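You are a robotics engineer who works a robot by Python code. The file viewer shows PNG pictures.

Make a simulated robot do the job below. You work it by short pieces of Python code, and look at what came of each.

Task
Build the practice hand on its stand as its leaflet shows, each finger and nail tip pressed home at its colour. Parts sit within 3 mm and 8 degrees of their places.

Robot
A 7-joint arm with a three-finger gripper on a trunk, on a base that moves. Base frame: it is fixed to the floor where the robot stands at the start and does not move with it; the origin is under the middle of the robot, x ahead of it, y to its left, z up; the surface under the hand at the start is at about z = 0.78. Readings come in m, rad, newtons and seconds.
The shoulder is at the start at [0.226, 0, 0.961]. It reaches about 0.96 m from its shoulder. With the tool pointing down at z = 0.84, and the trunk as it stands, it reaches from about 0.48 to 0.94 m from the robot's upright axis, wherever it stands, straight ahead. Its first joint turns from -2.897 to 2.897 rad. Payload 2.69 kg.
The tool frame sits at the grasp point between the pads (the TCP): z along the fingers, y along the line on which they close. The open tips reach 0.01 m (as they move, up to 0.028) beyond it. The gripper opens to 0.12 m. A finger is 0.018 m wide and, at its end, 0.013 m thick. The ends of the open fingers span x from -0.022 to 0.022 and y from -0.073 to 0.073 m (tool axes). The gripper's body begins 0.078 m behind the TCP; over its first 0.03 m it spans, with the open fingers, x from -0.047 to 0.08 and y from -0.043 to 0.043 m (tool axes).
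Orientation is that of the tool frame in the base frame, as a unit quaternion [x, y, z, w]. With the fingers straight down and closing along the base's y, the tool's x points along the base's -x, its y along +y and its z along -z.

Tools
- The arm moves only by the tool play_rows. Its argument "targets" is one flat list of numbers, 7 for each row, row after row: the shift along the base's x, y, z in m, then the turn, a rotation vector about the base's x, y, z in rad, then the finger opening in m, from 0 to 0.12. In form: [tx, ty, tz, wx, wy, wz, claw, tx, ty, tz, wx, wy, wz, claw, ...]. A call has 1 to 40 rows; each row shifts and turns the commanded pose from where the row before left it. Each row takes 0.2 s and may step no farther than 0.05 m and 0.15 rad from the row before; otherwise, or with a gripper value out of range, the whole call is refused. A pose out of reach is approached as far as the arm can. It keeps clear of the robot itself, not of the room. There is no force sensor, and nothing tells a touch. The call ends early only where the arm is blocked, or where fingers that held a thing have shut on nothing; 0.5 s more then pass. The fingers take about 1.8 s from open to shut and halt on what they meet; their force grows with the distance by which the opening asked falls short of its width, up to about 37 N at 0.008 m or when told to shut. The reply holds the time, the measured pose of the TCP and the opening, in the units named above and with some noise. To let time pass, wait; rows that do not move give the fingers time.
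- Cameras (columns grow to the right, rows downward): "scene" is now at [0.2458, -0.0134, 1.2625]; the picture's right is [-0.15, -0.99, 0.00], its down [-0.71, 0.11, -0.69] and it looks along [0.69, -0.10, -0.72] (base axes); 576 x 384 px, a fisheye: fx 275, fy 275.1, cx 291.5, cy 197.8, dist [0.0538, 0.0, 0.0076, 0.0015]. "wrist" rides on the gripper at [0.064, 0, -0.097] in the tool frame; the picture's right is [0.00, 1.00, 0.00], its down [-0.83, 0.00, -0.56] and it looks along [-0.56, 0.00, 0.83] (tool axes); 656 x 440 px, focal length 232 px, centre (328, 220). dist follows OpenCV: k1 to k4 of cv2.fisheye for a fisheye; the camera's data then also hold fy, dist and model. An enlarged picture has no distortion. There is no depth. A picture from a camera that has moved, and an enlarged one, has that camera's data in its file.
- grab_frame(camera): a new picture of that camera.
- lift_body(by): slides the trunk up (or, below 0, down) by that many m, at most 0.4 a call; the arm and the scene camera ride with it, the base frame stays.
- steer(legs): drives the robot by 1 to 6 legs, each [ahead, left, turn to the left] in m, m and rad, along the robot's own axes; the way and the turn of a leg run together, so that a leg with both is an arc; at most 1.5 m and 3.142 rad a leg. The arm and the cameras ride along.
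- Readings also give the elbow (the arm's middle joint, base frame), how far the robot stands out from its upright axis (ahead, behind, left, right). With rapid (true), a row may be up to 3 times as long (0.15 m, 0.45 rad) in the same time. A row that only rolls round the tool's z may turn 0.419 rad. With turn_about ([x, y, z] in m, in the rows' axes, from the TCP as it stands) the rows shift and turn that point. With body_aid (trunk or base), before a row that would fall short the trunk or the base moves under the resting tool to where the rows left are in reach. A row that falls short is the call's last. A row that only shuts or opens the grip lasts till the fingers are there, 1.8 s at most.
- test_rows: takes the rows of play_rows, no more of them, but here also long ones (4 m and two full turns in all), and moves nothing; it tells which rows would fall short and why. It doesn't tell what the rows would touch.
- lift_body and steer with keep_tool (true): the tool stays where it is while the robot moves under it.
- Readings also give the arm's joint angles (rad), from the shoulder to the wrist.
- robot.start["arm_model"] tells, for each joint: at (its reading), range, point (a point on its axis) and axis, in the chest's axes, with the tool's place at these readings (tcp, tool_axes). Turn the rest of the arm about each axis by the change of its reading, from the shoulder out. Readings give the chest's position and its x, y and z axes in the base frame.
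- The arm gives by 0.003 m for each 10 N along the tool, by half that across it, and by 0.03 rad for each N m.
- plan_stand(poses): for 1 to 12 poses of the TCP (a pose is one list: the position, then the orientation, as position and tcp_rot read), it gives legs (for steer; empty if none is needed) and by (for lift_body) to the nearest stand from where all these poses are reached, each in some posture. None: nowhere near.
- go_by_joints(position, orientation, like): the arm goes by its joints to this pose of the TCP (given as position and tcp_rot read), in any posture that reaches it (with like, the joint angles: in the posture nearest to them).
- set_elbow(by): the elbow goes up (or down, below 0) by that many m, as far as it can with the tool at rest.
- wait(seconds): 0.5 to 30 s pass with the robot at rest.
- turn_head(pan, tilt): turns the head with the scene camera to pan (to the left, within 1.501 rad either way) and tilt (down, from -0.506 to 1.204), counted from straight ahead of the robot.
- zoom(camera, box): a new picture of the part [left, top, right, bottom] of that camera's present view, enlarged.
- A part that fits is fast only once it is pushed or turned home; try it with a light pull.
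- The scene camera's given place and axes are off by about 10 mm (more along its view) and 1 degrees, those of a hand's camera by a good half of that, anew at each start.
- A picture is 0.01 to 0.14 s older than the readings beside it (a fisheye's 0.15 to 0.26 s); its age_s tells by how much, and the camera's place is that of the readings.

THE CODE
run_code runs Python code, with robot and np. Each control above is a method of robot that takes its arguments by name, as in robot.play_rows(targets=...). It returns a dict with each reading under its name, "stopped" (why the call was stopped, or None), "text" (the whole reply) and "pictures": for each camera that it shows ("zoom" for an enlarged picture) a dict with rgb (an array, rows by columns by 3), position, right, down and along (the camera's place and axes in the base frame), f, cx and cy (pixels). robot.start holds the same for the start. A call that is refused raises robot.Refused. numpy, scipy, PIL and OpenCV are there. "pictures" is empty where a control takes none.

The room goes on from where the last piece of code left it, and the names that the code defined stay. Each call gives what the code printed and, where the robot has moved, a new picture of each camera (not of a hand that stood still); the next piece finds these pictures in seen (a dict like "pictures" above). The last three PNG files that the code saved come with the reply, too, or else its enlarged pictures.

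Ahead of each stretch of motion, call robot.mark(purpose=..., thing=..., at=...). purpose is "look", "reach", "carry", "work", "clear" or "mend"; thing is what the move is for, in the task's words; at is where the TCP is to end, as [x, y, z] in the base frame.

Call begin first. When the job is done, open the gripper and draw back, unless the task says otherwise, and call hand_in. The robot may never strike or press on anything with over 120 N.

Request:
begin()

```text
The code runs in /workdir/runs/start0.
time: 0.0
position: [0.5691, 0.0779, 1.0755]
tcp_rot: [0.0, 1.0, 0.001, 0.0]
finger_gap: 0.1201
joint angles: [0.852, 2.025, -0.908, 1.826, -0.899, 2.011, -1.854]
elbow: [0.4511, -0.2172, 1.1355]
trunk travel left (down, up): [-0.538, 0.075]
robot x, y, heading: [-0.001, 0.0011, -0.001]
stands out: [0.616, 0.306, 0.306, 0.306]
chest position: [0.125, 0.0009, 0.9607]
chest axes: [[1.0, 0.0, 0.0], [0.0, 1.0, 0.0], [0.0, 0.0, 1.0]]
head pan, tilt: [-0.148, 0.805]
at 0 s; pictures: scene, wrist
```

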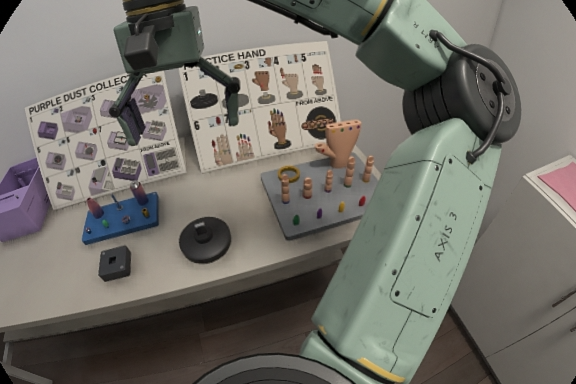

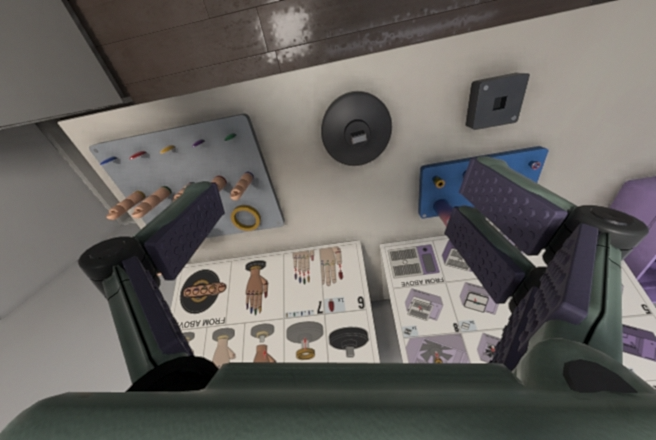

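```python
from PIL import Image
import cv2, json
print(robot.start.keys())
print(robot.start['arm_model'])
for k,v in robot.start['pictures'].items():
    print(k,{a:b for a,b in v.items() if a!='rgb'})
z1=robot.zoom(camera='scene',box=[175,35,345,180])
z2=robot.zoom(camera='scene',box=[250,110,400,245])
z3=robot.zoom(camera='wrist',box=[165,235,385,375])
for z in (z1,z2,z3):
    v=z['pictures']['zoom'];print(v['rgb'].shape,{a:b for a,b in v.items() if a!='rgb'})
print(z1['text'])
```

```text
dict_keys(['stopped', 'text', 'time', 'position', 'tcp_rot', 'finger_gap', 'joint angles', 'elbow', 'trunk travel left (down, up)', 'robot x, y, heading', 'stands out', 'chest position', 'chest axes', 'head pan, tilt', 'pictures', 'arm_model'])
{'at': [0.85172, 2.02388, -0.90687, 1.82544, -0.89919, 2.00992, -1.85371], 'range': [[-2.86234, 2.86234], [-1.15192, 2.16421], [-2.56563, 2.56563], [0.03491, 2.56563], [-2.86234, 2.86234], [-2.00713, 2.00713], [-3.00197, 3.00197]], 'point': [[0.1, 0.0, 0.1], [0.1, 0.0, 0.0], [0.164, -0.0731, 0.0473], [0.3278, -0.2181, 0.1772], [0.3808, -0.1347, 0.2461], [0.4426, 0.078, 0.3503], [0.4426, 0.0781, 0.2803]], 'axis': [[0.0, 0.0, -1.0], [-0.7524, -0.6587, 0.0], [0.5922, -0.6765, 0.4378], [-0.6908, -0.1464, 0.7081], [0.2524, 0.8689, 0.4258], [-0.9603, 0.279, -0.0003], [0.0005, 0.0006, -1.0]], 'slides': [False, False, False, False, False, False, False], 'tcp': [0.4427, 0.0782, 0.1149], 'tool_axes': [[-1.0, -0.0001, -0.0005], [-0.0001, 1.0, 0.0006], [0.0005, 0.0006, -1.0]]}
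scene {'position': array([ 0.2458, -0.0134,  1.2625]), 'right': array([-0.1476, -0.989 ,  0.    ]), 'down': array([-0.7131,  0.1064, -0.693 ]), 'along': array([ 0.6854, -0.1023, -0.721 ]), 'f': 275.0, 'cx': 291.5, 'cy': 197.8, 'fy': 275.1, 'dist': array([0.0538, 0.    , 0.0076, 0.0015]), 'model': 'fisheye', 'age_s': 0.198}
wrist {'position': array([0.5059, 0.0783, 1.1738]), 'right': array([-5.e-03,  1.e+00, -7.e-04]), 'down': array([0.8306, 0.0045, 0.5569]), 'along': array([ 0.5569,  0.0022, -0.8306]), 'f': 232.2, 'cx': 328.0, 'cy': 220.0, 'age_s': 0.132}
(576, 576, 3) {'position': array([ 0.2458, -0.0134,  1.2625]), 'right': array([-0.1476, -0.989 ,  0.    ]), 'down': array([-0.7131,  0.1064, -0.693 ]), 'along': array([ 0.6854, -0.1023, -0.721 ]), 'f': 803.8, 'cx': 400.2, 'cy': 593.7, 'age_s': 0.198}
(576, 576, 3) {'position': array([ 0.2458, -0.0134,  1.2625]), 'right': array([-0.1476, -0.989 ,  0.    ]), 'down': array([-0.7131,  0.1064, -0.693 ]), 'along': array([ 0.6854, -0.1023, -0.721 ]), 'f': 990.2, 'cx': 154.7, 'cy': 368.6, 'age_s': 0.198}
(440, 656, 3) {'position': array([0.5059, 0.0783, 1.1738]), 'right': array([-5.e-03,  1.e+00, -7.e-04]), 'down': array([0.8306, 0.0045, 0.5569]), 'along': array([ 0.5569,  0.0022, -0.8306]), 'f': 692.5, 'cx': 486.0, 'cy': -33.5, 'age_s': 0.132}
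2.92 times; it has an f, cx and cy of its own
at 0 s; pictures: 002_zoom.png, 003_zoom.png, 004_zoom.png
```

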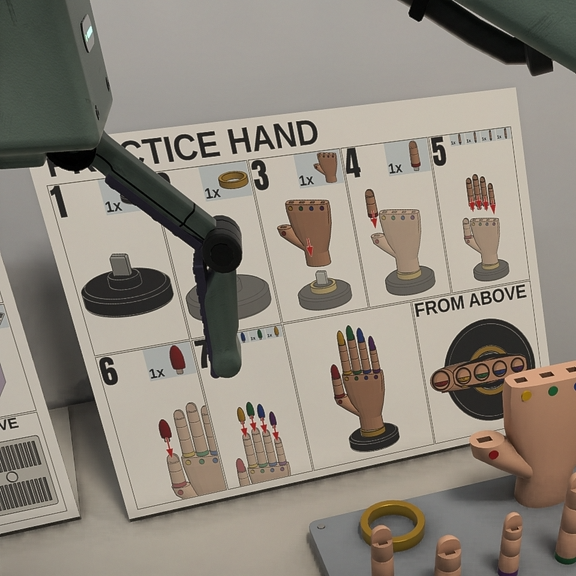

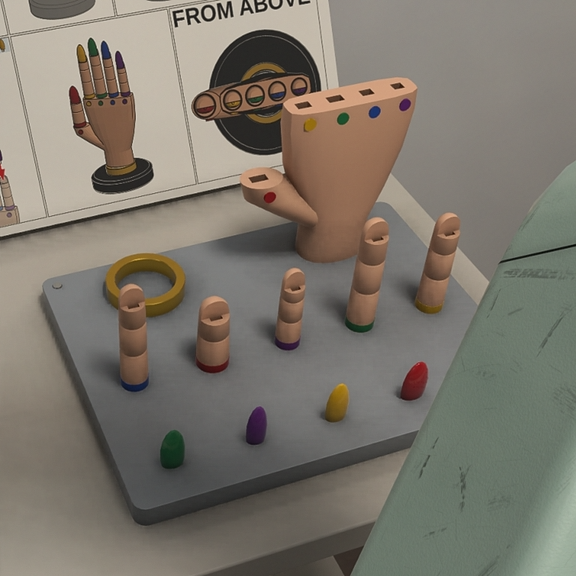

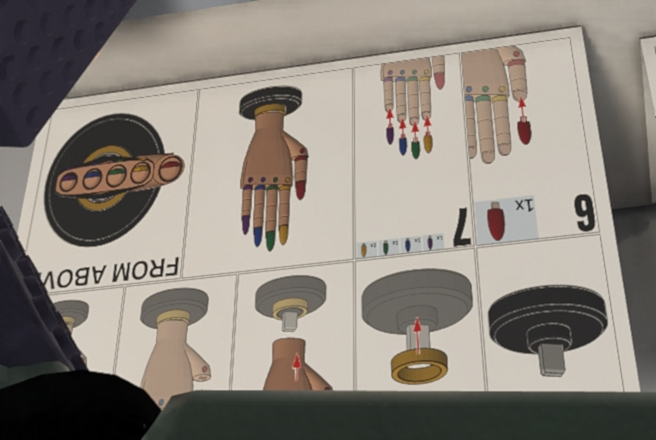

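```python
def Z(cam,box):
    return robot.zoom(camera=cam,box=list(box))['pictures']['zoom']
a=Z('scene',[240,50,296,106]); b=Z('scene',[280,45,336,101]); c=Z('scene',[285,95,341,151])
```

```text
at 0 s; pictures: 005_zoom.png, 006_zoom.png, 007_zoom.png
```

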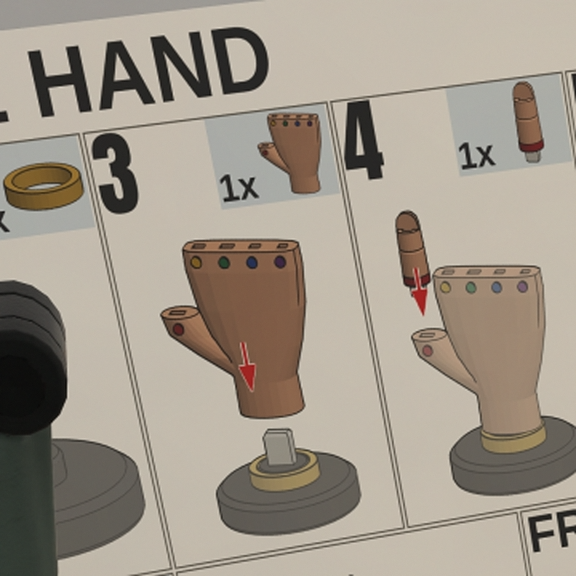

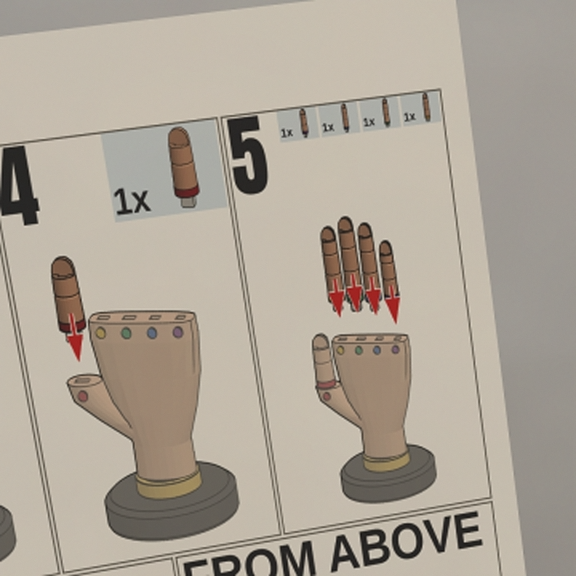

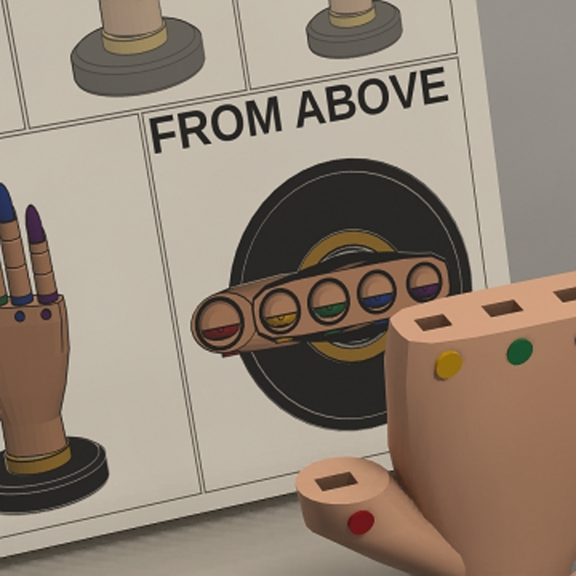

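```python
a=Z('scene',[195,112,255,172]); b=Z('scene',[250,100,306,156]); c=Z('scene',[175,210,235,270])
```

```text
at 0 s; pictures: 008_zoom.png, 009_zoom.png, 010_zoom.png
```

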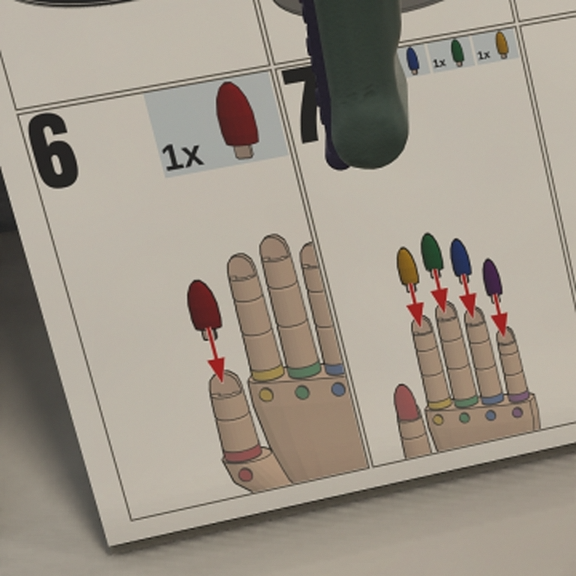

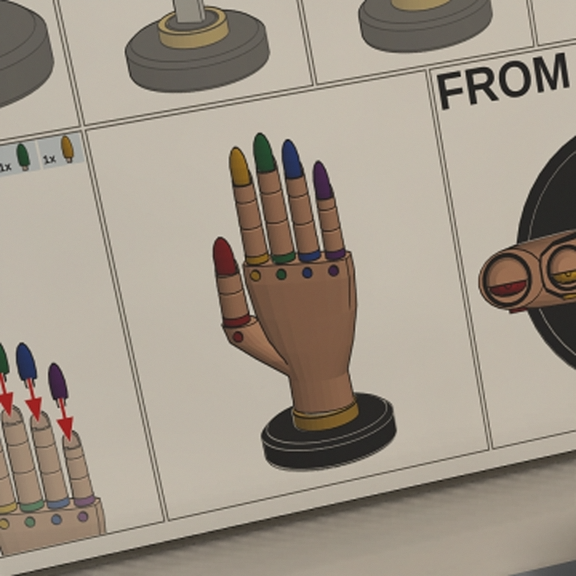

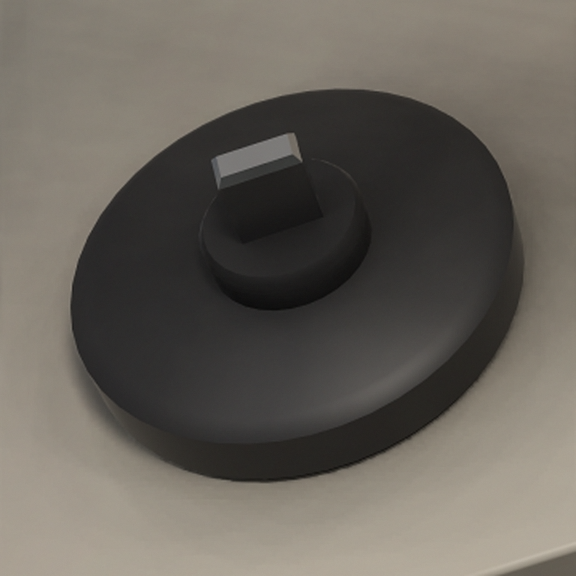

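```python
w_stand=Z('wrist',[300,88,416,168]); w_tray=Z('wrist',[80,105,290,245]); w_ring=Z('wrist',[190,165,300,240])
```

```text
at 0 s; pictures: 011_zoom.png, 012_zoom.png, 013_zoom.png
```

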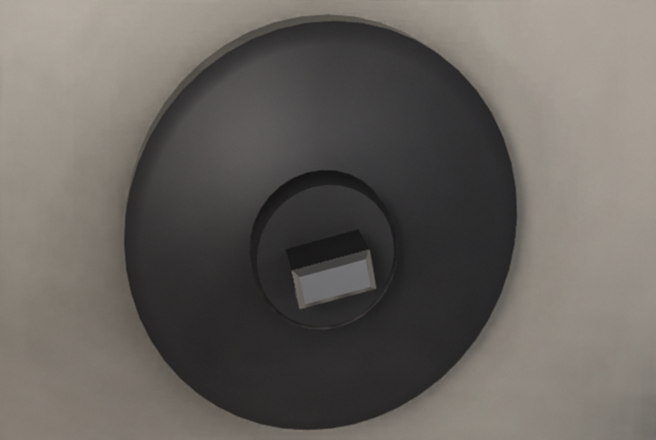

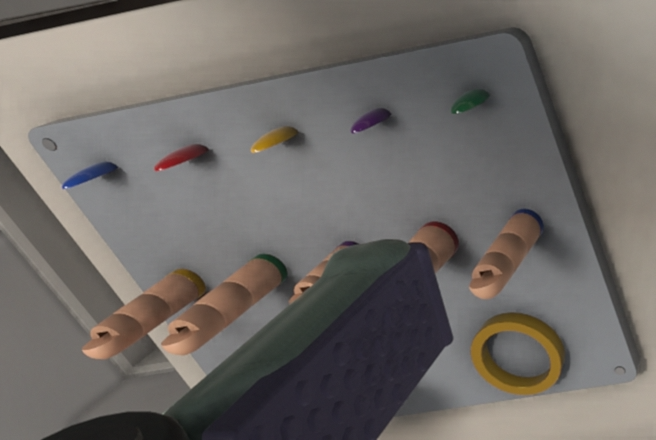

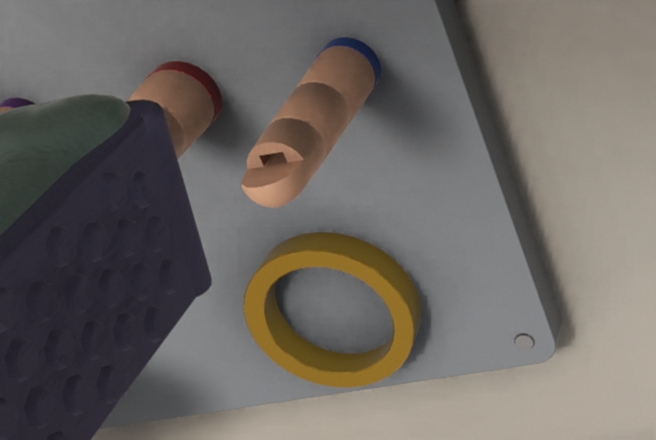

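```python
s_stand=c
s_ring=Z('scene',[268,155,324,211]); s_palm=Z('scene',[310,115,368,173]); s_f=Z('scene',[322,148,380,206])
```

```text
at 0 s; pictures: 014_zoom.png, 015_zoom.png, 016_zoom.png
```

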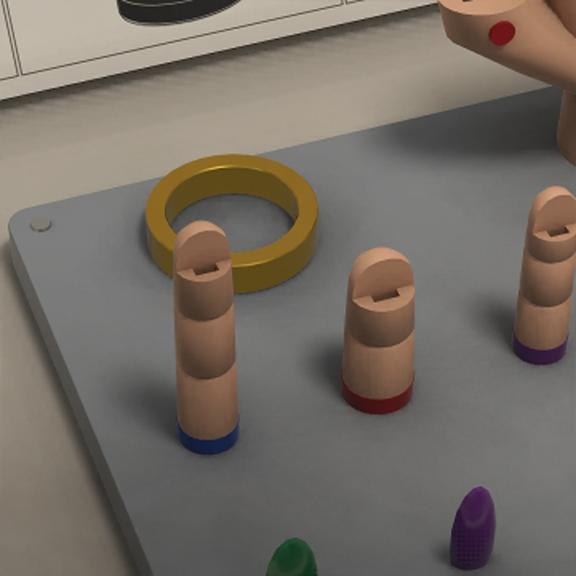

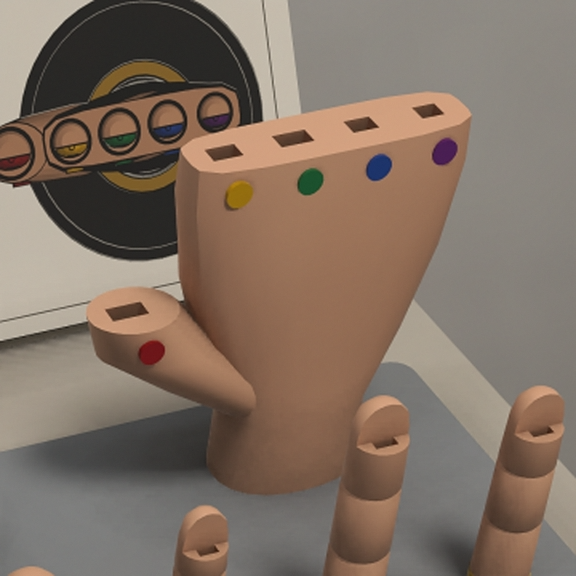

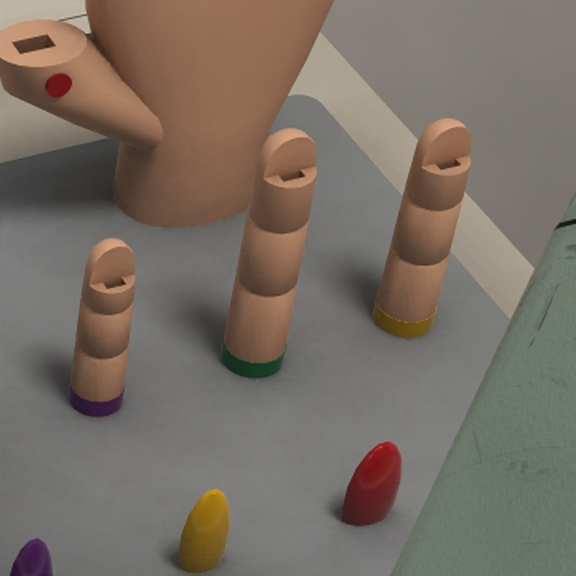

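```python
s_n=Z('scene',[284,190,350,256]); w_n1=Z('wrist',[85,125,185,192]); w_n2=Z('wrist',[160,108,260,175])
print(z3.keys())
```

```text
dict_keys(['stopped', 'text', '2.98 times; it has an f, cx and cy of its own', 'pictures'])
at 0 s; pictures: 017_zoom.png, 018_zoom.png, 019_zoom.png
```

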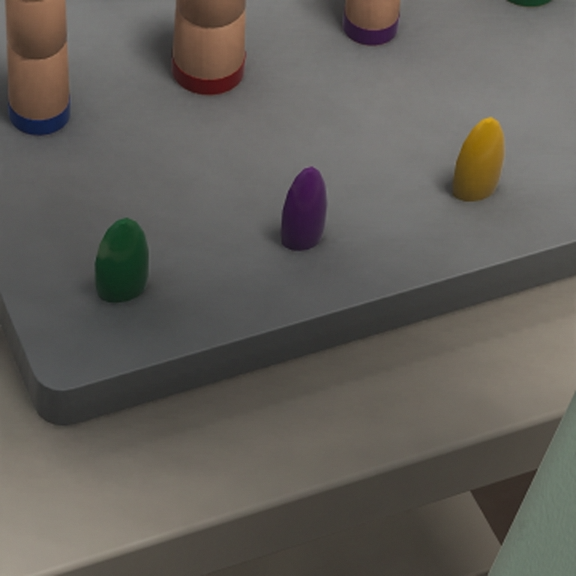

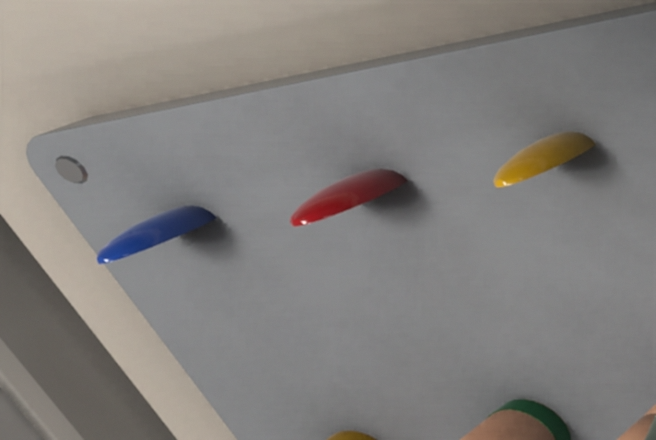

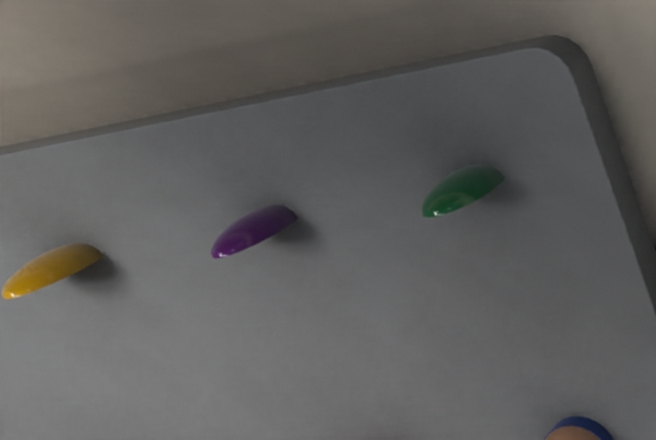

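```python
from scipy.spatial.transform import Rotation as Rot
from scipy.optimize import least_squares
np.set_printoptions(precision=4,suppress=True,linewidth=160)
def ray(v,px):
    d=v['along']+v['right']*(px[0]-v['cx'])/v['f']+v['down']*(px[1]-v['cy'])/v['f']
    return np.array(v['position']),d/np.linalg.norm(d)
def tri(*obs):
    A=np.zeros((3,3));b=np.zeros(3)
    rs=[ray(v,p) for v,p in obs]
    for o,d in rs:
        M=np.eye(3)-np.outer(d,d);A+=M;b+=M@o
    X=np.linalg.solve(A,b)
    return X,[round(float(np.linalg.norm(np.cross(X-o,d)))*1000,2) for o,d in rs]
def onz(v,px,z):
    o,d=ray(v,px);return o+d*(z-o[2])/d[2]
def proj(v,X):
    X=np.asarray(X,float)-v['position'];z=X@v['along']
    return np.stack([v['cx']+v['f']*(X@v['right'])/z,v['cy']+v['f']*(X@v['down'])/z],-1)
s_tray=z2['pictures']['zoom']
print('screw',tri((s_ring,(40.5,224)),(w_ring,(524,341.5))))
print('ring top',tri((s_ring,(232,209)),(w_ring,(330,318))))
print('blue socket',tri((s_ring,(205,269)),(w_ring,(273,160))))
print('green tip',tri((s_n,(127,219)),(w_n2,(425,215))))
print('purple tip',tri((s_n,(311,168)),(w_n2,(213,256))))
print('yellow tip',tri((s_n,(491,118)),(w_n1,(496,185))))
print('red tip',tri((s_f,(389,443)),(w_n1,(292,223))))
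print('green sock',tri((s_f,(292,176)),(w_tray,(181,332))))
print('yellow sock',tri((s_f,(448,165)),(w_tray,(102,336))))
for p,q in [((216,157),(371,285)),((290,134),(304,303)),((297,152),(298,277)),((222,176),(365,259))]:
    print('peg',tri((s_stand,p),(w_stand,q)))
for p,q in [((244,242),(358,230)),((322,217),(286,249))]:
    print('peg base',tri((s_stand,p),(w_stand,q)))
```

```text
screw (array([ 0.7616, -0.0193,  0.8091]), [4.43, 4.43])
ring top (array([ 0.7479, -0.0783,  0.818 ]), [5.59, 5.59])
blue socket (array([ 0.6638, -0.0597,  0.8722]), [4.93, 4.93])
green tip (array([ 0.6003, -0.0743,  0.8336]), [4.69, 4.69])
purple tip (array([ 0.6104, -0.1253,  0.8325]), [5.47, 5.47])
yellow tip (array([ 0.6208, -0.1775,  0.8315]), [6.24, 6.24])
red tip (array([ 0.6307, -0.2298,  0.8308]), [6.76, 6.76])
green sock (array([ 0.6968, -0.2161,  0.8745]), [6.11, 6.11])
yellow sock (array([ 0.7061, -0.2678,  0.8644]), [6.58, 6.58])
peg (array([0.5913, 0.1283, 0.8512]), [1.64, 1.64])
peg (array([0.5961, 0.1117, 0.8507]), [2.08, 2.08])
peg (array([0.5897, 0.1096, 0.8511]), [2.24, 2.24])
peg (array([0.5851, 0.1262, 0.8513]), [1.63, 1.63])
peg base (array([0.584 , 0.1274, 0.8261]), [1.82, 1.82])
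peg base (array([0.589 , 0.1089, 0.8259]), [1.91, 1.91])
at 0 s; pictures: none, as the robot has not moved
```

```python
g1=Z('scene',[100,75,175,150]); g2=Z('wrist',[430,140,640,300]); g3=Z('wrist',[70,165,250,295])
```

```text
at 0 s; pictures: 020_zoom.png, 021_zoom.png, 022_zoom.png
```

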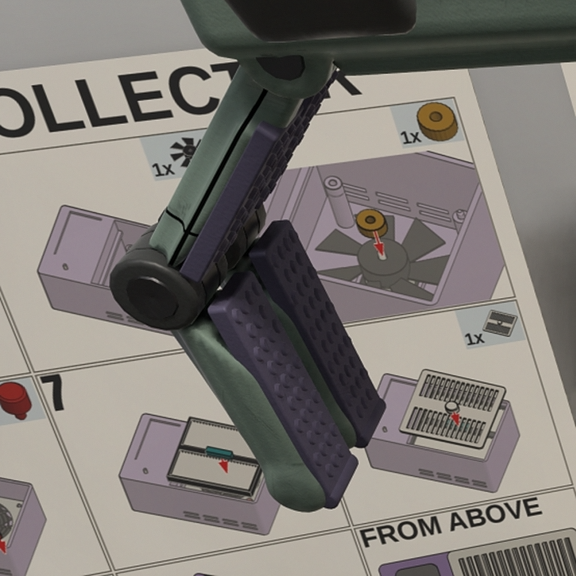

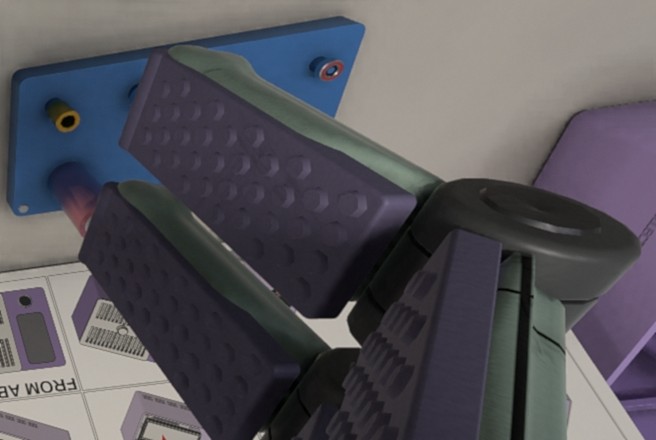

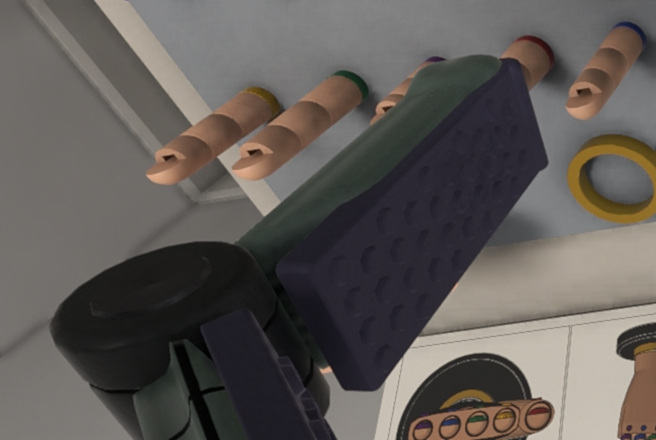

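```python
st=robot.start
def Rq(q): return Rot.from_quat(q).as_matrix()
def camR(v): 
    M=np.stack([v['right'],v['down'],v['along']],1);U,_,Vt=np.linalg.svd(M);return U@Vt
R0=Rq(st['tcp_rot']);p0=np.array(st['position'])
w=st['pictures']['wrist']
print(R0.T@camR(w), R0.T@(w['position']-p0))
def pad_pt(v,px,y,R,p):
    o,d=ray(v,px);o=R.T@(o-p);d=R.T@d
    return o+d*(y-o[1])/d[1]
for px in [(153,52),(121,143),(385,215),(328,315),(105,186),(80,256),(268,375)]:
    print('two',pad_pt(g2,px,0.06,R0,p0))
for px in [(520,62),(547,165),(305,275),(378,388)]:
    print('one',pad_pt(g3,px,-0.06,R0,p0))
def Rdown(yaw):
    return Rot.from_euler('z',yaw,degrees=True).as_matrix()@np.diag([-1.,1,-1])
def quat(R): return Rot.from_matrix(R).as_quat().tolist()
for yaw in (11,101,-79):
    poses=[[0.748,-0.078,0.83],[0.77,-0.22,0.92],[0.59,0.12,0.85],[0.59,0.12,1.11],[0.706,-0.268,0.86],[0.64,-0.28,0.85],[0.6,-0.07,0.85]]
    r=robot.plan_stand(poses=[p+quat(Rdown(yaw)) for p in poses]);print(yaw,r['text'])
# leaflet bottom edge
v=z1['pictures']['zoom']
print(onz(v,(130,520),0.79),onz(v,(470,462),0.79))
```

```text
[[ 0.005  -0.8306 -0.5569]
 [ 1.      0.0056  0.0005]
 [ 0.0027 -0.5569  0.8306]] [ 0.0632  0.0006 -0.0983]
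two [ 0.0309  0.06   -0.004 ]
two [ 0.0156  0.06   -0.0041]
two [ 0.0302  0.06   -0.0476]
two [ 0.0182  0.06   -0.0484]
two [ 0.0073  0.06   -0.0039]
two [-0.0077  0.06   -0.0039]
two [ 0.0071  0.06   -0.0464]
one [ 0.0091 -0.06    0.0176]
one [-0.01   -0.06    0.0169]
one [ 0.0104 -0.06   -0.0366]
one [-0.0081 -0.06   -0.0351]
11 legs: [[0.075, 0.0, 0.0]]
by: 0.0
101 legs: [[0.075, 0.0, 0.0]]
by: 0.0
-79 legs: [[0.075, 0.0, 0.0]]
by: 0.0
[0.821 0.145 0.79 ] [ 0.8598 -0.1733  0.79  ]
at 0 s; pictures: scene, wrist
```

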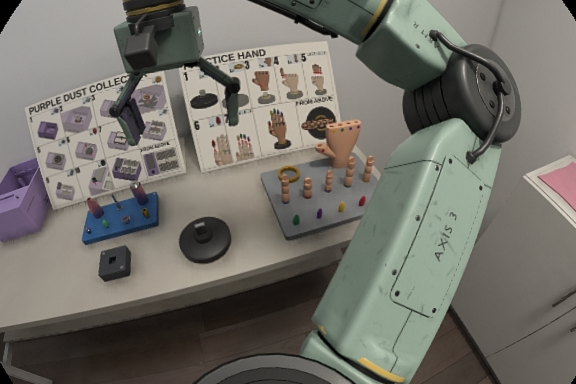

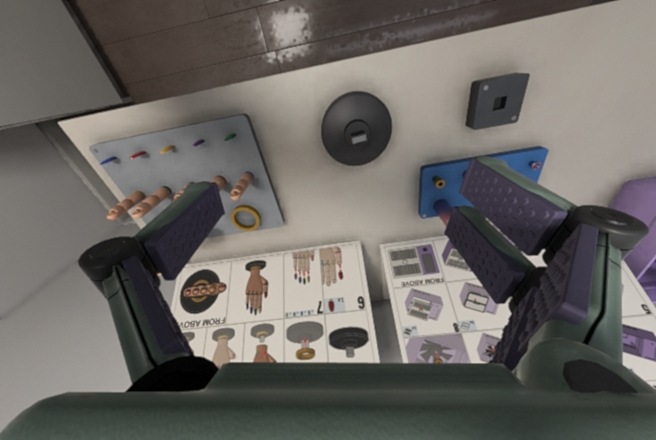

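```python
am=st['arm_model']
AT=np.array(am['at']);RNG=np.array(am['range']);PT=np.array(am['point']);AX=np.array(am['axis']);AX/=np.linalg.norm(AX,axis=1)[:,None]
def fk(q,chest=np.array([0.125,0.0009,0.9607]),pts=False):
    R=np.eye(3);t=np.zeros(3);P=[]
    for i in range(7):
        P.append(R@PT[i]+t+chest)
        Ri=Rot.from_rotvec(AX[i]*(q[i]-AT[i])).as_matrix()
        t=R@(PT[i]-Ri@PT[i])+t;R=R@Ri
    out=(R@np.array(am['tcp'])+t+chest,R@np.array(am['tool_axes']).T)
    return out+(np.array(P),) if pts else out
def ik(p,R,q0,chest):
    def f(q):
        a,B=fk(q,chest);return np.r_[(a-p)*5,Rot.from_matrix(B@R.T).as_rotvec(),(q-q0)*1e-3]
    s=least_squares(f,np.clip(q0,RNG[:,0]+1e-3,RNG[:,1]-1e-3),bounds=(RNG[:,0],RNG[:,1]))
    return s.x,np.linalg.norm(s.fun[:6])
for dz in (0,0.07,-0.1):
  for yaw in (101,-79):
    print('dz',dz,'yaw',yaw)
    for p in poses:
        q0=AT.copy();q0[6]-=np.radians(yaw)
        q,e=ik(np.array(p),Rdown(yaw),q0,np.array([0.125,0.0009,0.9607+dz]));print(p,q.round(2),round(e,4))
def testpath(wps):
    rows=[];p=p0;yw=0
    for q,y in wps:
        rows+=list(np.array(q)-p)+[0,0,np.radians(y-yw),0.06];p=np.array(q);yw=y
    return robot.test_rows(targets=[float(x) for x in rows])['text']
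for yaw in (101,-79):
    print(testpath([([0.748,-0.078,0.92],11),([0.748,-0.078,0.83],11),([0.748,-0.078,0.93],11),([0.59,0.12,0.9],11),([0.59,0.12,0.85],11),([0.77,-0.22,1.0],yaw),([0.77,-0.22,0.92],yaw),([0.77,-0.22,1.03],yaw),([0.59,0.12,1.03],yaw),([0.59,0.12,1.11],yaw),([0.64,-0.28,0.85],yaw),([0.6,-0.07,0.85],yaw)]))
```

```text
dz 0 yaw 101
[0.748, -0.078, 0.83] [ 1.1   2.16 -1.87  2.29 -2.06  0.9  -3.  ] 0.836
[0.77, -0.22, 0.92] [ 0.89  2.16 -2.57  0.94 -2.86 -1.5  -2.3 ] 0.7904
[0.59, 0.12, 0.85] [ 0.62  1.5  -1.15  2.25 -1.43  2.01 -3.  ] 0.3401
[0.59, 0.12, 1.11] [ 0.64  1.91 -0.77  1.86 -0.98  2.01 -3.  ] 0.4809
[0.706, -0.268, 0.86] [ 1.08  2.16 -2.57  1.2  -2.86 -1.29 -2.55] 0.8103
[0.64, -0.28, 0.85] [ 1.2   2.16 -2.57  1.3  -2.86 -1.3  -2.66] 0.8775
[0.6, -0.07, 0.85] [ 1.03  1.59 -1.2   2.41 -1.44  2.01 -3.  ] 0.7203
dz 0 yaw -79
[0.748, -0.078, 0.83] [ 0.98  1.68 -1.41  1.66 -1.45  1.72 -1.07] 0.0
[0.77, -0.22, 0.92] [ 1.04  1.79 -1.33  1.28 -1.42  1.86 -1.48] 0.0
[0.59, 0.12, 0.85] [ 0.79  1.75 -1.31  2.15 -1.28  1.69 -0.36] 0.0
[0.59, 0.12, 1.11] [ 0.73  2.15 -0.99  1.64 -0.89  2.01 -0.52] 0.0
[0.706, -0.268, 0.86] [ 1.28  1.69 -1.35  1.53 -1.45  1.79 -1.48] 0.0
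[0.64, -0.28, 0.85] [ 1.46  1.65 -1.31  1.75 -1.45  1.81 -1.46] 0.0
[0.6, -0.07, 0.85] [ 1.26  1.63 -1.24  2.16 -1.34  1.81 -0.82] 0.0
dz 0.07 yaw 101
[0.748, -0.078, 0.83] [ 0.99  2.16 -2.13  2.23 -2.21  0.68 -3.  ] 0.7182
[0.77, -0.22, 0.92] [ 0.95  2.16 -2.57  1.21 -2.86 -1.18 -2.46] 0.7588
[0.59, 0.12, 0.85] [ 0.69  1.63 -1.44  2.34 -1.57  1.73 -3.  ] 0.3536
[0.59, 0.12, 1.11] [ 0.63  1.81 -0.85  1.99 -1.07  2.01 -3.  ] 0.413
[0.706, -0.268, 0.86] [ 1.14  2.16 -2.57  1.47 -2.86 -0.9  -2.72] 0.7365
[0.64, -0.28, 0.85] [ 1.27  2.16 -2.57  1.58 -2.86 -0.87 -2.85] 0.7798
[0.6, -0.07, 0.85] [ 1.13  2.16 -1.82  2.57 -1.88  1.12 -3.  ] 0.6339
dz 0.07 yaw -79
[0.748, -0.078, 0.83] [ 1.    1.61 -1.52  1.69 -1.53  1.62 -1.06] 0.0
[0.77, -0.22, 0.92] [ 1.08  1.71 -1.41  1.38 -1.47  1.76 -1.45] 0.0
[0.59, 0.12, 0.85] [ 0.79  1.65 -1.45  2.21 -1.44  1.62 -0.34] 0.0
[0.59, 0.12, 1.11] [ 0.75  2.01 -1.02  1.82 -0.97  1.93 -0.45] 0.0
[0.706, -0.268, 0.86] [ 1.31  1.63 -1.46  1.59 -1.51  1.68 -1.47] 0.0
[0.64, -0.28, 0.85] [ 1.49  1.6  -1.46  1.8  -1.51  1.67 -1.45] 0.0
[0.6, -0.07, 0.85] [ 1.29  1.6  -1.42  2.21 -1.46  1.67 -0.83] 0.0
dz -0.1 yaw 101
[0.748, -0.078, 0.83] [ 0.89  1.66 -1.13  1.99 -1.54  2.01 -3.  ] 1.0104
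[0.77, -0.22, 0.92] [ 1.07  1.73 -1.    1.83 -1.53  2.01 -3.  ] 1.3661
[0.59, 0.12, 0.85] [ 0.62  1.66 -0.97  2.14 -1.21  2.01 -3.  ] 0.3565
[0.59, 0.12, 1.11] [ 0.65  2.04 -0.68  1.65 -0.9   2.01 -3.  ] 0.6061
[0.706, -0.268, 0.86] [ 0.97  2.16 -2.57  0.8  -2.86 -1.75 -2.3 ] 0.8374
[0.64, -0.28, 0.85] [ 1.33  1.74 -1.12  2.21 -1.51  2.01 -3.  ] 1.3223
[0.6, -0.07, 0.85] [ 1.05  1.67 -0.94  2.29 -1.2   2.01 -3.  ] 0.7517
dz -0.1 yaw -79
[0.748, -0.078, 0.83] [ 0.94  1.79 -1.27  1.53 -1.35  1.87 -1.1 ] 0.0
[0.77, -0.22, 0.92] [ 0.95  1.94 -1.27  1.05 -1.37  2.   -1.56] 0.0
[0.59, 0.12, 0.85] [ 0.78  1.89 -1.13  2.01 -1.09  1.8  -0.4 ] 0.0
[0.59, 0.12, 1.11] [ 0.75  2.16 -0.83  1.5  -0.88  2.01 -0.54] 0.2407
[0.706, -0.268, 0.86] [ 1.22  1.81 -1.22  1.39 -1.39  1.95 -1.52] 0.0
[0.64, -0.28, 0.85] [ 1.4   1.73 -1.14  1.61 -1.37  1.99 -1.47] 0.0
[0.6, -0.07, 0.85] [ 1.18  1.71 -1.03  2.02 -1.18  1.99 -0.81] 0.0
would fall short: row 6, 7, 8, 9, 10, 11, 12 (row 6: joint 6, 7 at its end (1 is at the shoulder); short by 0.238 m and 0.908 rad; another posture of the arm reaches the last pose; with body_aid the robot looks for a place from which the rows are in reach)
every row is in reach
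at 0 s; pictures: scene, wrist
```

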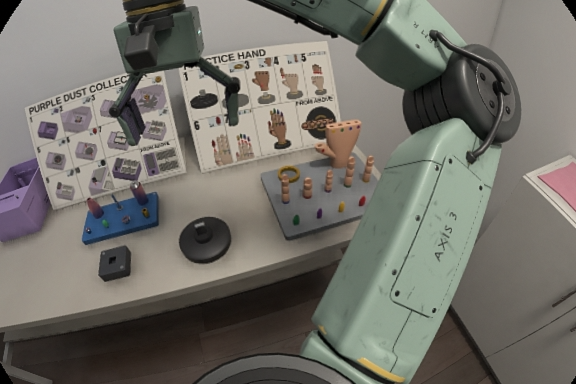

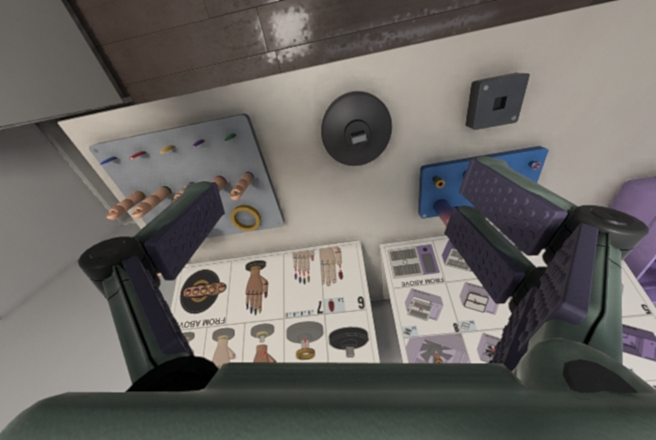

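```python
import time
for i in range(3):
    t=time.time();r=robot.grab_frame(camera='wrist');v=r['pictures']['wrist'];print(r['text'],v['position'],v['right'],v['down'],time.time()-t)
def mosaic(cam,box,zoom):
    """tiles of enlarged pictures stitched into one pinhole picture"""
    W,H=(656,440) if cam=='wrist' else (384*1.0,384*1.0)
    tw,th=W/zoom,H/zoom
    nx=max(1,int(np.ceil((box[2]-box[0]-tw)/(tw*0.9)))+1);ny=max(1,int(np.ceil((box[3]-box[1]-th)/(th*0.9)))+1)
    tiles=[]
    for y in (np.linspace(box[1],box[3]-th,ny) if ny>1 else [box[1]]):
        for x in (np.linspace(box[0],box[2]-tw,nx) if nx>1 else [box[0]]):
            tiles.append(Z(cam,[int(round(x)),int(round(y)),int(round(x+tw)),int(round(y+th))]))
    f=np.median([t['f'] for t in tiles])
    ex=np.array([[-t['cx']/t['f'],-t['cy']/t['f'],(t['rgb'].shape[1]-t['cx'])/t['f'],(t['rgb'].shape[0]-t['cy'])/t['f']] for t in tiles])*f
    cx,cy=-ex[:,0].min(),-ex[:,1].min();w_,h_=int(ex[:,2].max()+cx),int(ex[:,3].max()+cy)
    acc=np.zeros((h_,w_,3),np.float32);wt=np.zeros((h_,w_),np.float32)
    for t in tiles:
        s=f/t['f'];M=np.array([[s,0,cx-0.5-s*(t['cx']-0.5)],[0,s,cy-0.5-s*(t['cy']-0.5)]])
        hh,ww=t['rgb'].shape[:2]
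        m=np.minimum.outer(np.minimum(np.arange(hh),np.arange(hh)[::-1]),np.minimum(np.arange(ww),np.arange(ww)[::-1])).astype(np.float32).clip(0,40)
        a=cv2.warpAffine(t['rgb'].astype(np.float32),M,(w_,h_),flags=cv2.INTER_CUBIC,borderMode=cv2.BORDER_REPLICATE);m=cv2.warpAffine(m,M,(w_,h_))
        acc+=a*m[...,None];wt+=m
    v={k:tiles[0][k] for k in ('position','right','down','along')}
    for k in v: v[k]=np.mean([t[k] for t in tiles],0)
    v.update(f=f,cx=cx,cy=cy,rgb=(acc/np.maximum(wt,1e-6)[...,None]).clip(0,255).astype(np.uint8),cam=cam)
    return v
t=time.time()
V={}
V['w0']=mosaic('wrist',[0,0,656,380],4)
V['s0']=mosaic('scene',[20,35,385,290],5)
print(time.time()-t,V['w0']['rgb'].shape,V['s0']['rgb'].shape,V['s0']['f'])
def save(img,name,maxw=1400):
    im=Image.fromarray(img)
    if im.width>maxw: im=im.resize((maxw,int(im.height*maxw/im.width)),Image.LANCZOS)
    im.save(name)
save(V['w0']['rgb'],'a.png',1000);save(V['s0']['rgb'],'b.png',1000)
```

```text
taken [0.5059 0.0783 1.1738] [-0.005   1.     -0.0007] [0.8306 0.0045 0.5569] 0.6728127002716064
taken [0.5059 0.0783 1.1738] [-0.005   1.     -0.0007] [0.8306 0.0045 0.5569] 0.36707520484924316
taken [0.5059 0.0783 1.1738] [-0.005   1.     -0.0007] [0.8306 0.0045 0.5569] 0.2773134708404541
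46.22253608703613 (1520, 2624, 3) (2570, 3195, 3) 1618.7
at 0 s; pictures: a.png, b.png
```

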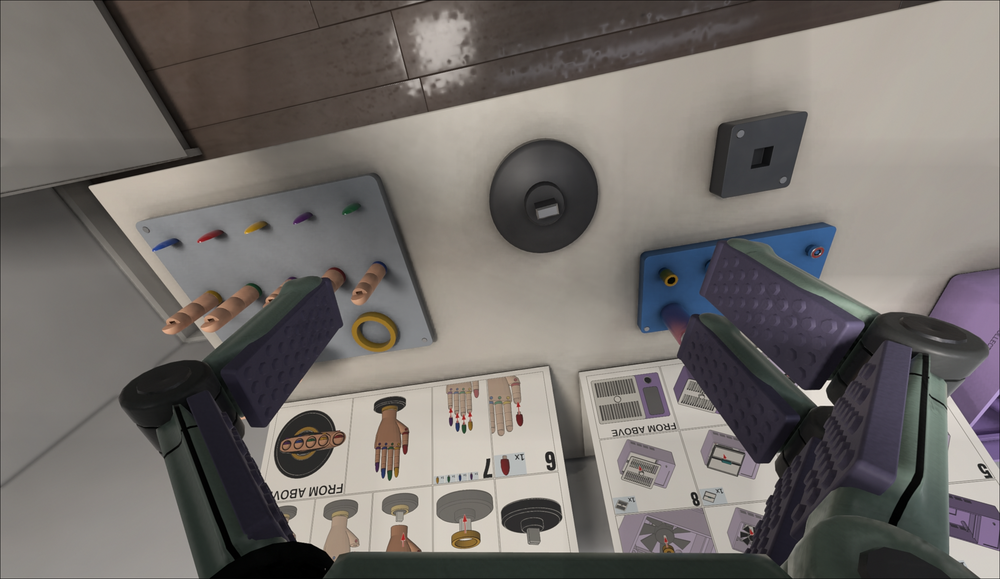

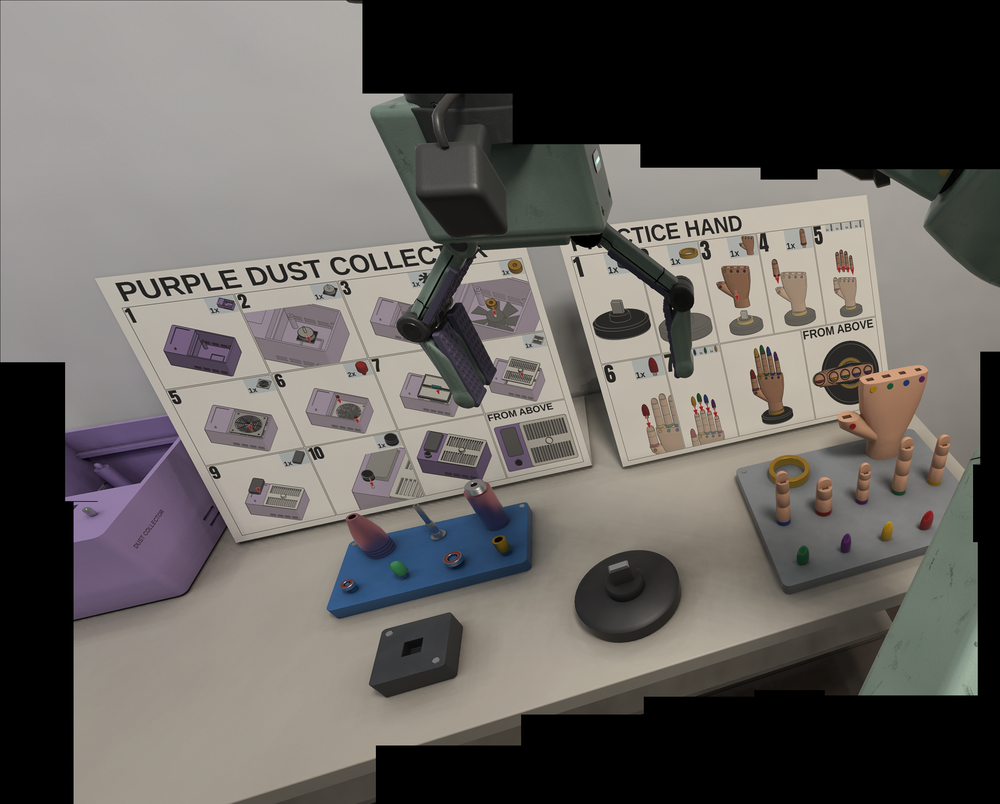

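```python
CMD={'p':p0.copy(),'R':Rdown(0),'g':0.12}
LOG=[]
def rows_for(wps,R=None,g=None,vmax=0.04,blend=0.03,acc=0.015,gfrac=(0,1),rfrac=(0,1)):
    """smooth rows through way points (corners rounded), turning and opening on the way"""
    P=[CMD['p']]+[np.array(w,float) for w in wps]
    pts=[P[0]]
    for i in range(1,len(P)-1):
        a,b,c=P[i-1],P[i],P[i+1];la,lc=np.linalg.norm(a-b),np.linalg.norm(c-b)
        s=b+(a-b)/la*min(blend,la*0.5);e=b+(c-b)/lc*min(blend,lc*0.5)
        for t in np.linspace(0,1,12): pts.append((1-t)**2*s+2*t*(1-t)*b+t*t*e)
    pts.append(P[-1]);pts=np.array(pts)
    S=np.r_[0,np.cumsum(np.linalg.norm(np.diff(pts,axis=0),axis=1))];L=S[-1]
    R=CMD['R'] if R is None else R;g=CMD['g'] if g is None else g
    rv=Rot.from_matrix(R@CMD['R'].T).as_rotvec();A=np.linalg.norm(rv)
    for n in range(1,41):
        k=np.arange(n);v=np.minimum(np.minimum((k+1)*acc,(n-k)*acc),vmax)
        if v.sum()>=L-1e-9 and A*v.max()/v.sum()/(rfrac[1]-rfrac[0])<=0.14: break
    u=np.r_[0,np.cumsum(v)]/v.sum()
    X=np.stack([np.interp(u*L,S,pts[:,j]) for j in range(3)],1) if L>1e-9 else np.repeat(pts[:1],n+1,0)
    ur=np.clip((u-rfrac[0])/(rfrac[1]-rfrac[0]),0,1);ug=np.clip((u-gfrac[0])/(gfrac[1]-gfrac[0]),0,1)
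    rows=[list(X[i+1]-X[i])+list(rv*(ur[i+1]-ur[i]))+[CMD['g']+(g-CMD['g'])*ug[i+1]] for i in range(n)]
    return rows,P[-1],R,g
def go(wps,R=None,g=None,**kw):
    rows,p,R,g=rows_for(wps,R,g,**kw)
    flat=[float(x) for r in rows for x in r]
    t=robot.test_rows(targets=flat)['text']
    if 'every row' not in t: print('NOT MOVED:',t);raise RuntimeError(t)
    r=robot.play_rows(targets=flat)
    CMD.update(p=p.copy(),R=R.copy(),g=g);note(r,len(rows));return r
def note(r,n=0):
    global LAST
    LAST=r;LOG.append(({k:v for k,v in r.items() if k!='pictures'},dict(CMD)))
    e=Rot.from_matrix(Rq(r['tcp_rot'])@CMD['R'].T).as_rotvec()
    print(f"t={r['time']} rows={n} cmd={CMD['p']} err_mm={((np.array(r['position'])-CMD['p'])*1000).round(1)} rot={e.round(4)} gap={r['finger_gap']} chest={r['chest position']} stopped={r['stopped']}")
    if r['stopped']: print(r['text']);raise RuntimeError('stopped')
def grip(g):
    r=robot.play_rows(targets=[0,0,0,0,0,0,float(g)]);CMD['g']=g;note(r,1);return r
def snap(name,cam,box,zoom):
    v=mosaic(cam,box,zoom);v['read']={k:x for k,x in LAST.items() if k!='pictures'};v['cmd']=dict(CMD);V[name]=v;return v
for k in ('w0','s0'): V[k]['read']={a:b for a,b in st.items() if a!='pictures'};V[k]['cmd']=dict(CMD)
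robot.mark(purpose='reach',thing='gold wrist ring',at=[0.747,-0.078,0.835])
r=go([[0.745,-0.076,0.96]],R=Rdown(11),g=0.075)
print(r['text'])
```

```text
t=2.3 rows=9 cmd=[ 0.745 -0.076  0.96 ] err_mm=[-0.8  0.4 -0.6] rot=[-0.0002  0.002  -0.0018] gap=0.0753 chest=[0.1249, -0.0001, 0.961] stopped=None
time: 2.3
position: [0.7442, -0.0756, 0.9594]
tcp_rot: [-0.095, 0.996, 0.0, -0.001]
finger_gap: 0.0753
joint angles: [0.937, 1.854, -1.255, 1.504, -1.293, 1.89, -2.674]
elbow: [0.4541, -0.2577, 1.074]
joints allow a turn about the tool's z of: [5.76, -0.349]
trunk travel left (down, up): [-0.538, 0.075]
robot x, y, heading: [-0.001, 0.0011, -0.001]
stands out: [0.795, 0.306, 0.306, 0.323]
chest position: [0.1249, -0.0001, 0.961]
chest axes: [[1.0, 0.0, 0.0001], [0.0, 1.0, -0.0001], [-0.0001, 0.0001, 1.0]]
head pan, tilt: [-0.148, 0.805]
at 2 s; pictures: scene, wrist
```

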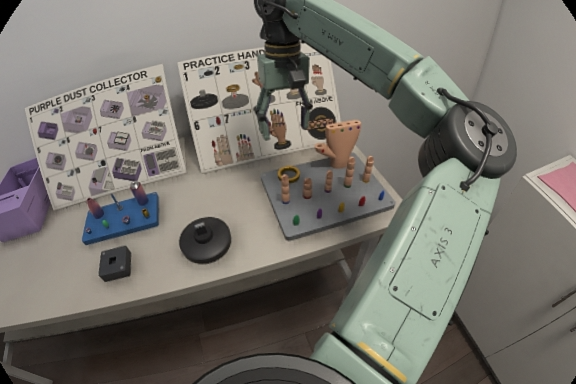

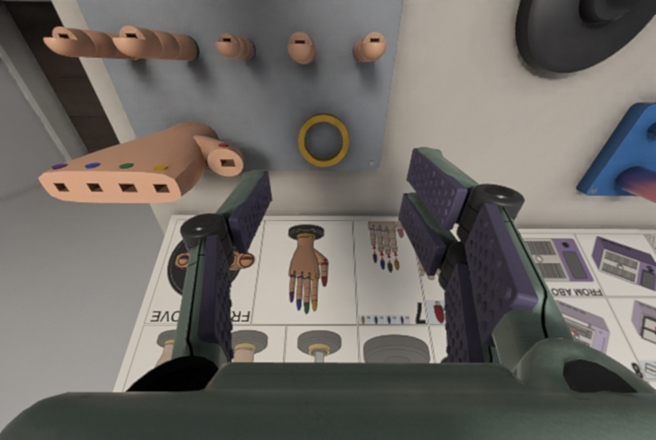

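```python
snap('w1','wrist',[0,0,656,380],4)
snap('s1','scene',[170,40,405,275],5)
for k in ('w0','w1'):
    v=V[k];R=Rq(v['read']['tcp_rot']);p=np.array(v['read']['position'])
    print(k,v['position'],v['right'],v['down']);print(R.T@(v['position']-p), v['cmd']['R'].T@(v['position']-v['cmd']['p']));print(v['cmd']['R'].T@camR(v))
print(V['s0']['position'],V['s1']['position'],V['s0']['along'],V['s1']['along'])
print(seen['wrist']['position'],seen['wrist']['right'])
save(V['w1']['rgb'],'a.png',1312);save(V['s1']['rgb'],'b.png',1000);print(V['s1']['rgb'].shape)
```

```text
w0 [0.5059 0.0783 1.1738] [-0.005   1.     -0.0007] [0.8306 0.0045 0.5569]
[ 0.0632  0.0006 -0.0983] [ 0.0632  0.0004 -0.0983]
[[ 0.005  -0.8306 -0.5569]
 [ 1.      0.0045  0.0022]
 [ 0.0007 -0.5569  0.8306]]
w1 [ 0.6826 -0.0897  1.0571] [-0.1931  0.9811  0.0019] [0.8158 0.1595 0.5558]
[ 0.0633 -0.0022 -0.0976] [ 0.0639 -0.0015 -0.0971]
[[ 0.0024 -0.8313 -0.5559]
 [ 1.      0.0009  0.0029]
 [-0.0019 -0.5559  0.8313]]
[ 0.2458 -0.0134  1.2625] [ 0.2458 -0.0134  1.2633] [ 0.6854 -0.1023 -0.721 ] [ 0.6854 -0.1023 -0.7209]
[ 0.6826 -0.0897  1.0571] [-0.1931  0.9811  0.0019]
(1828, 1894, 3)
at 2 s; pictures: a.png, b.png
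```

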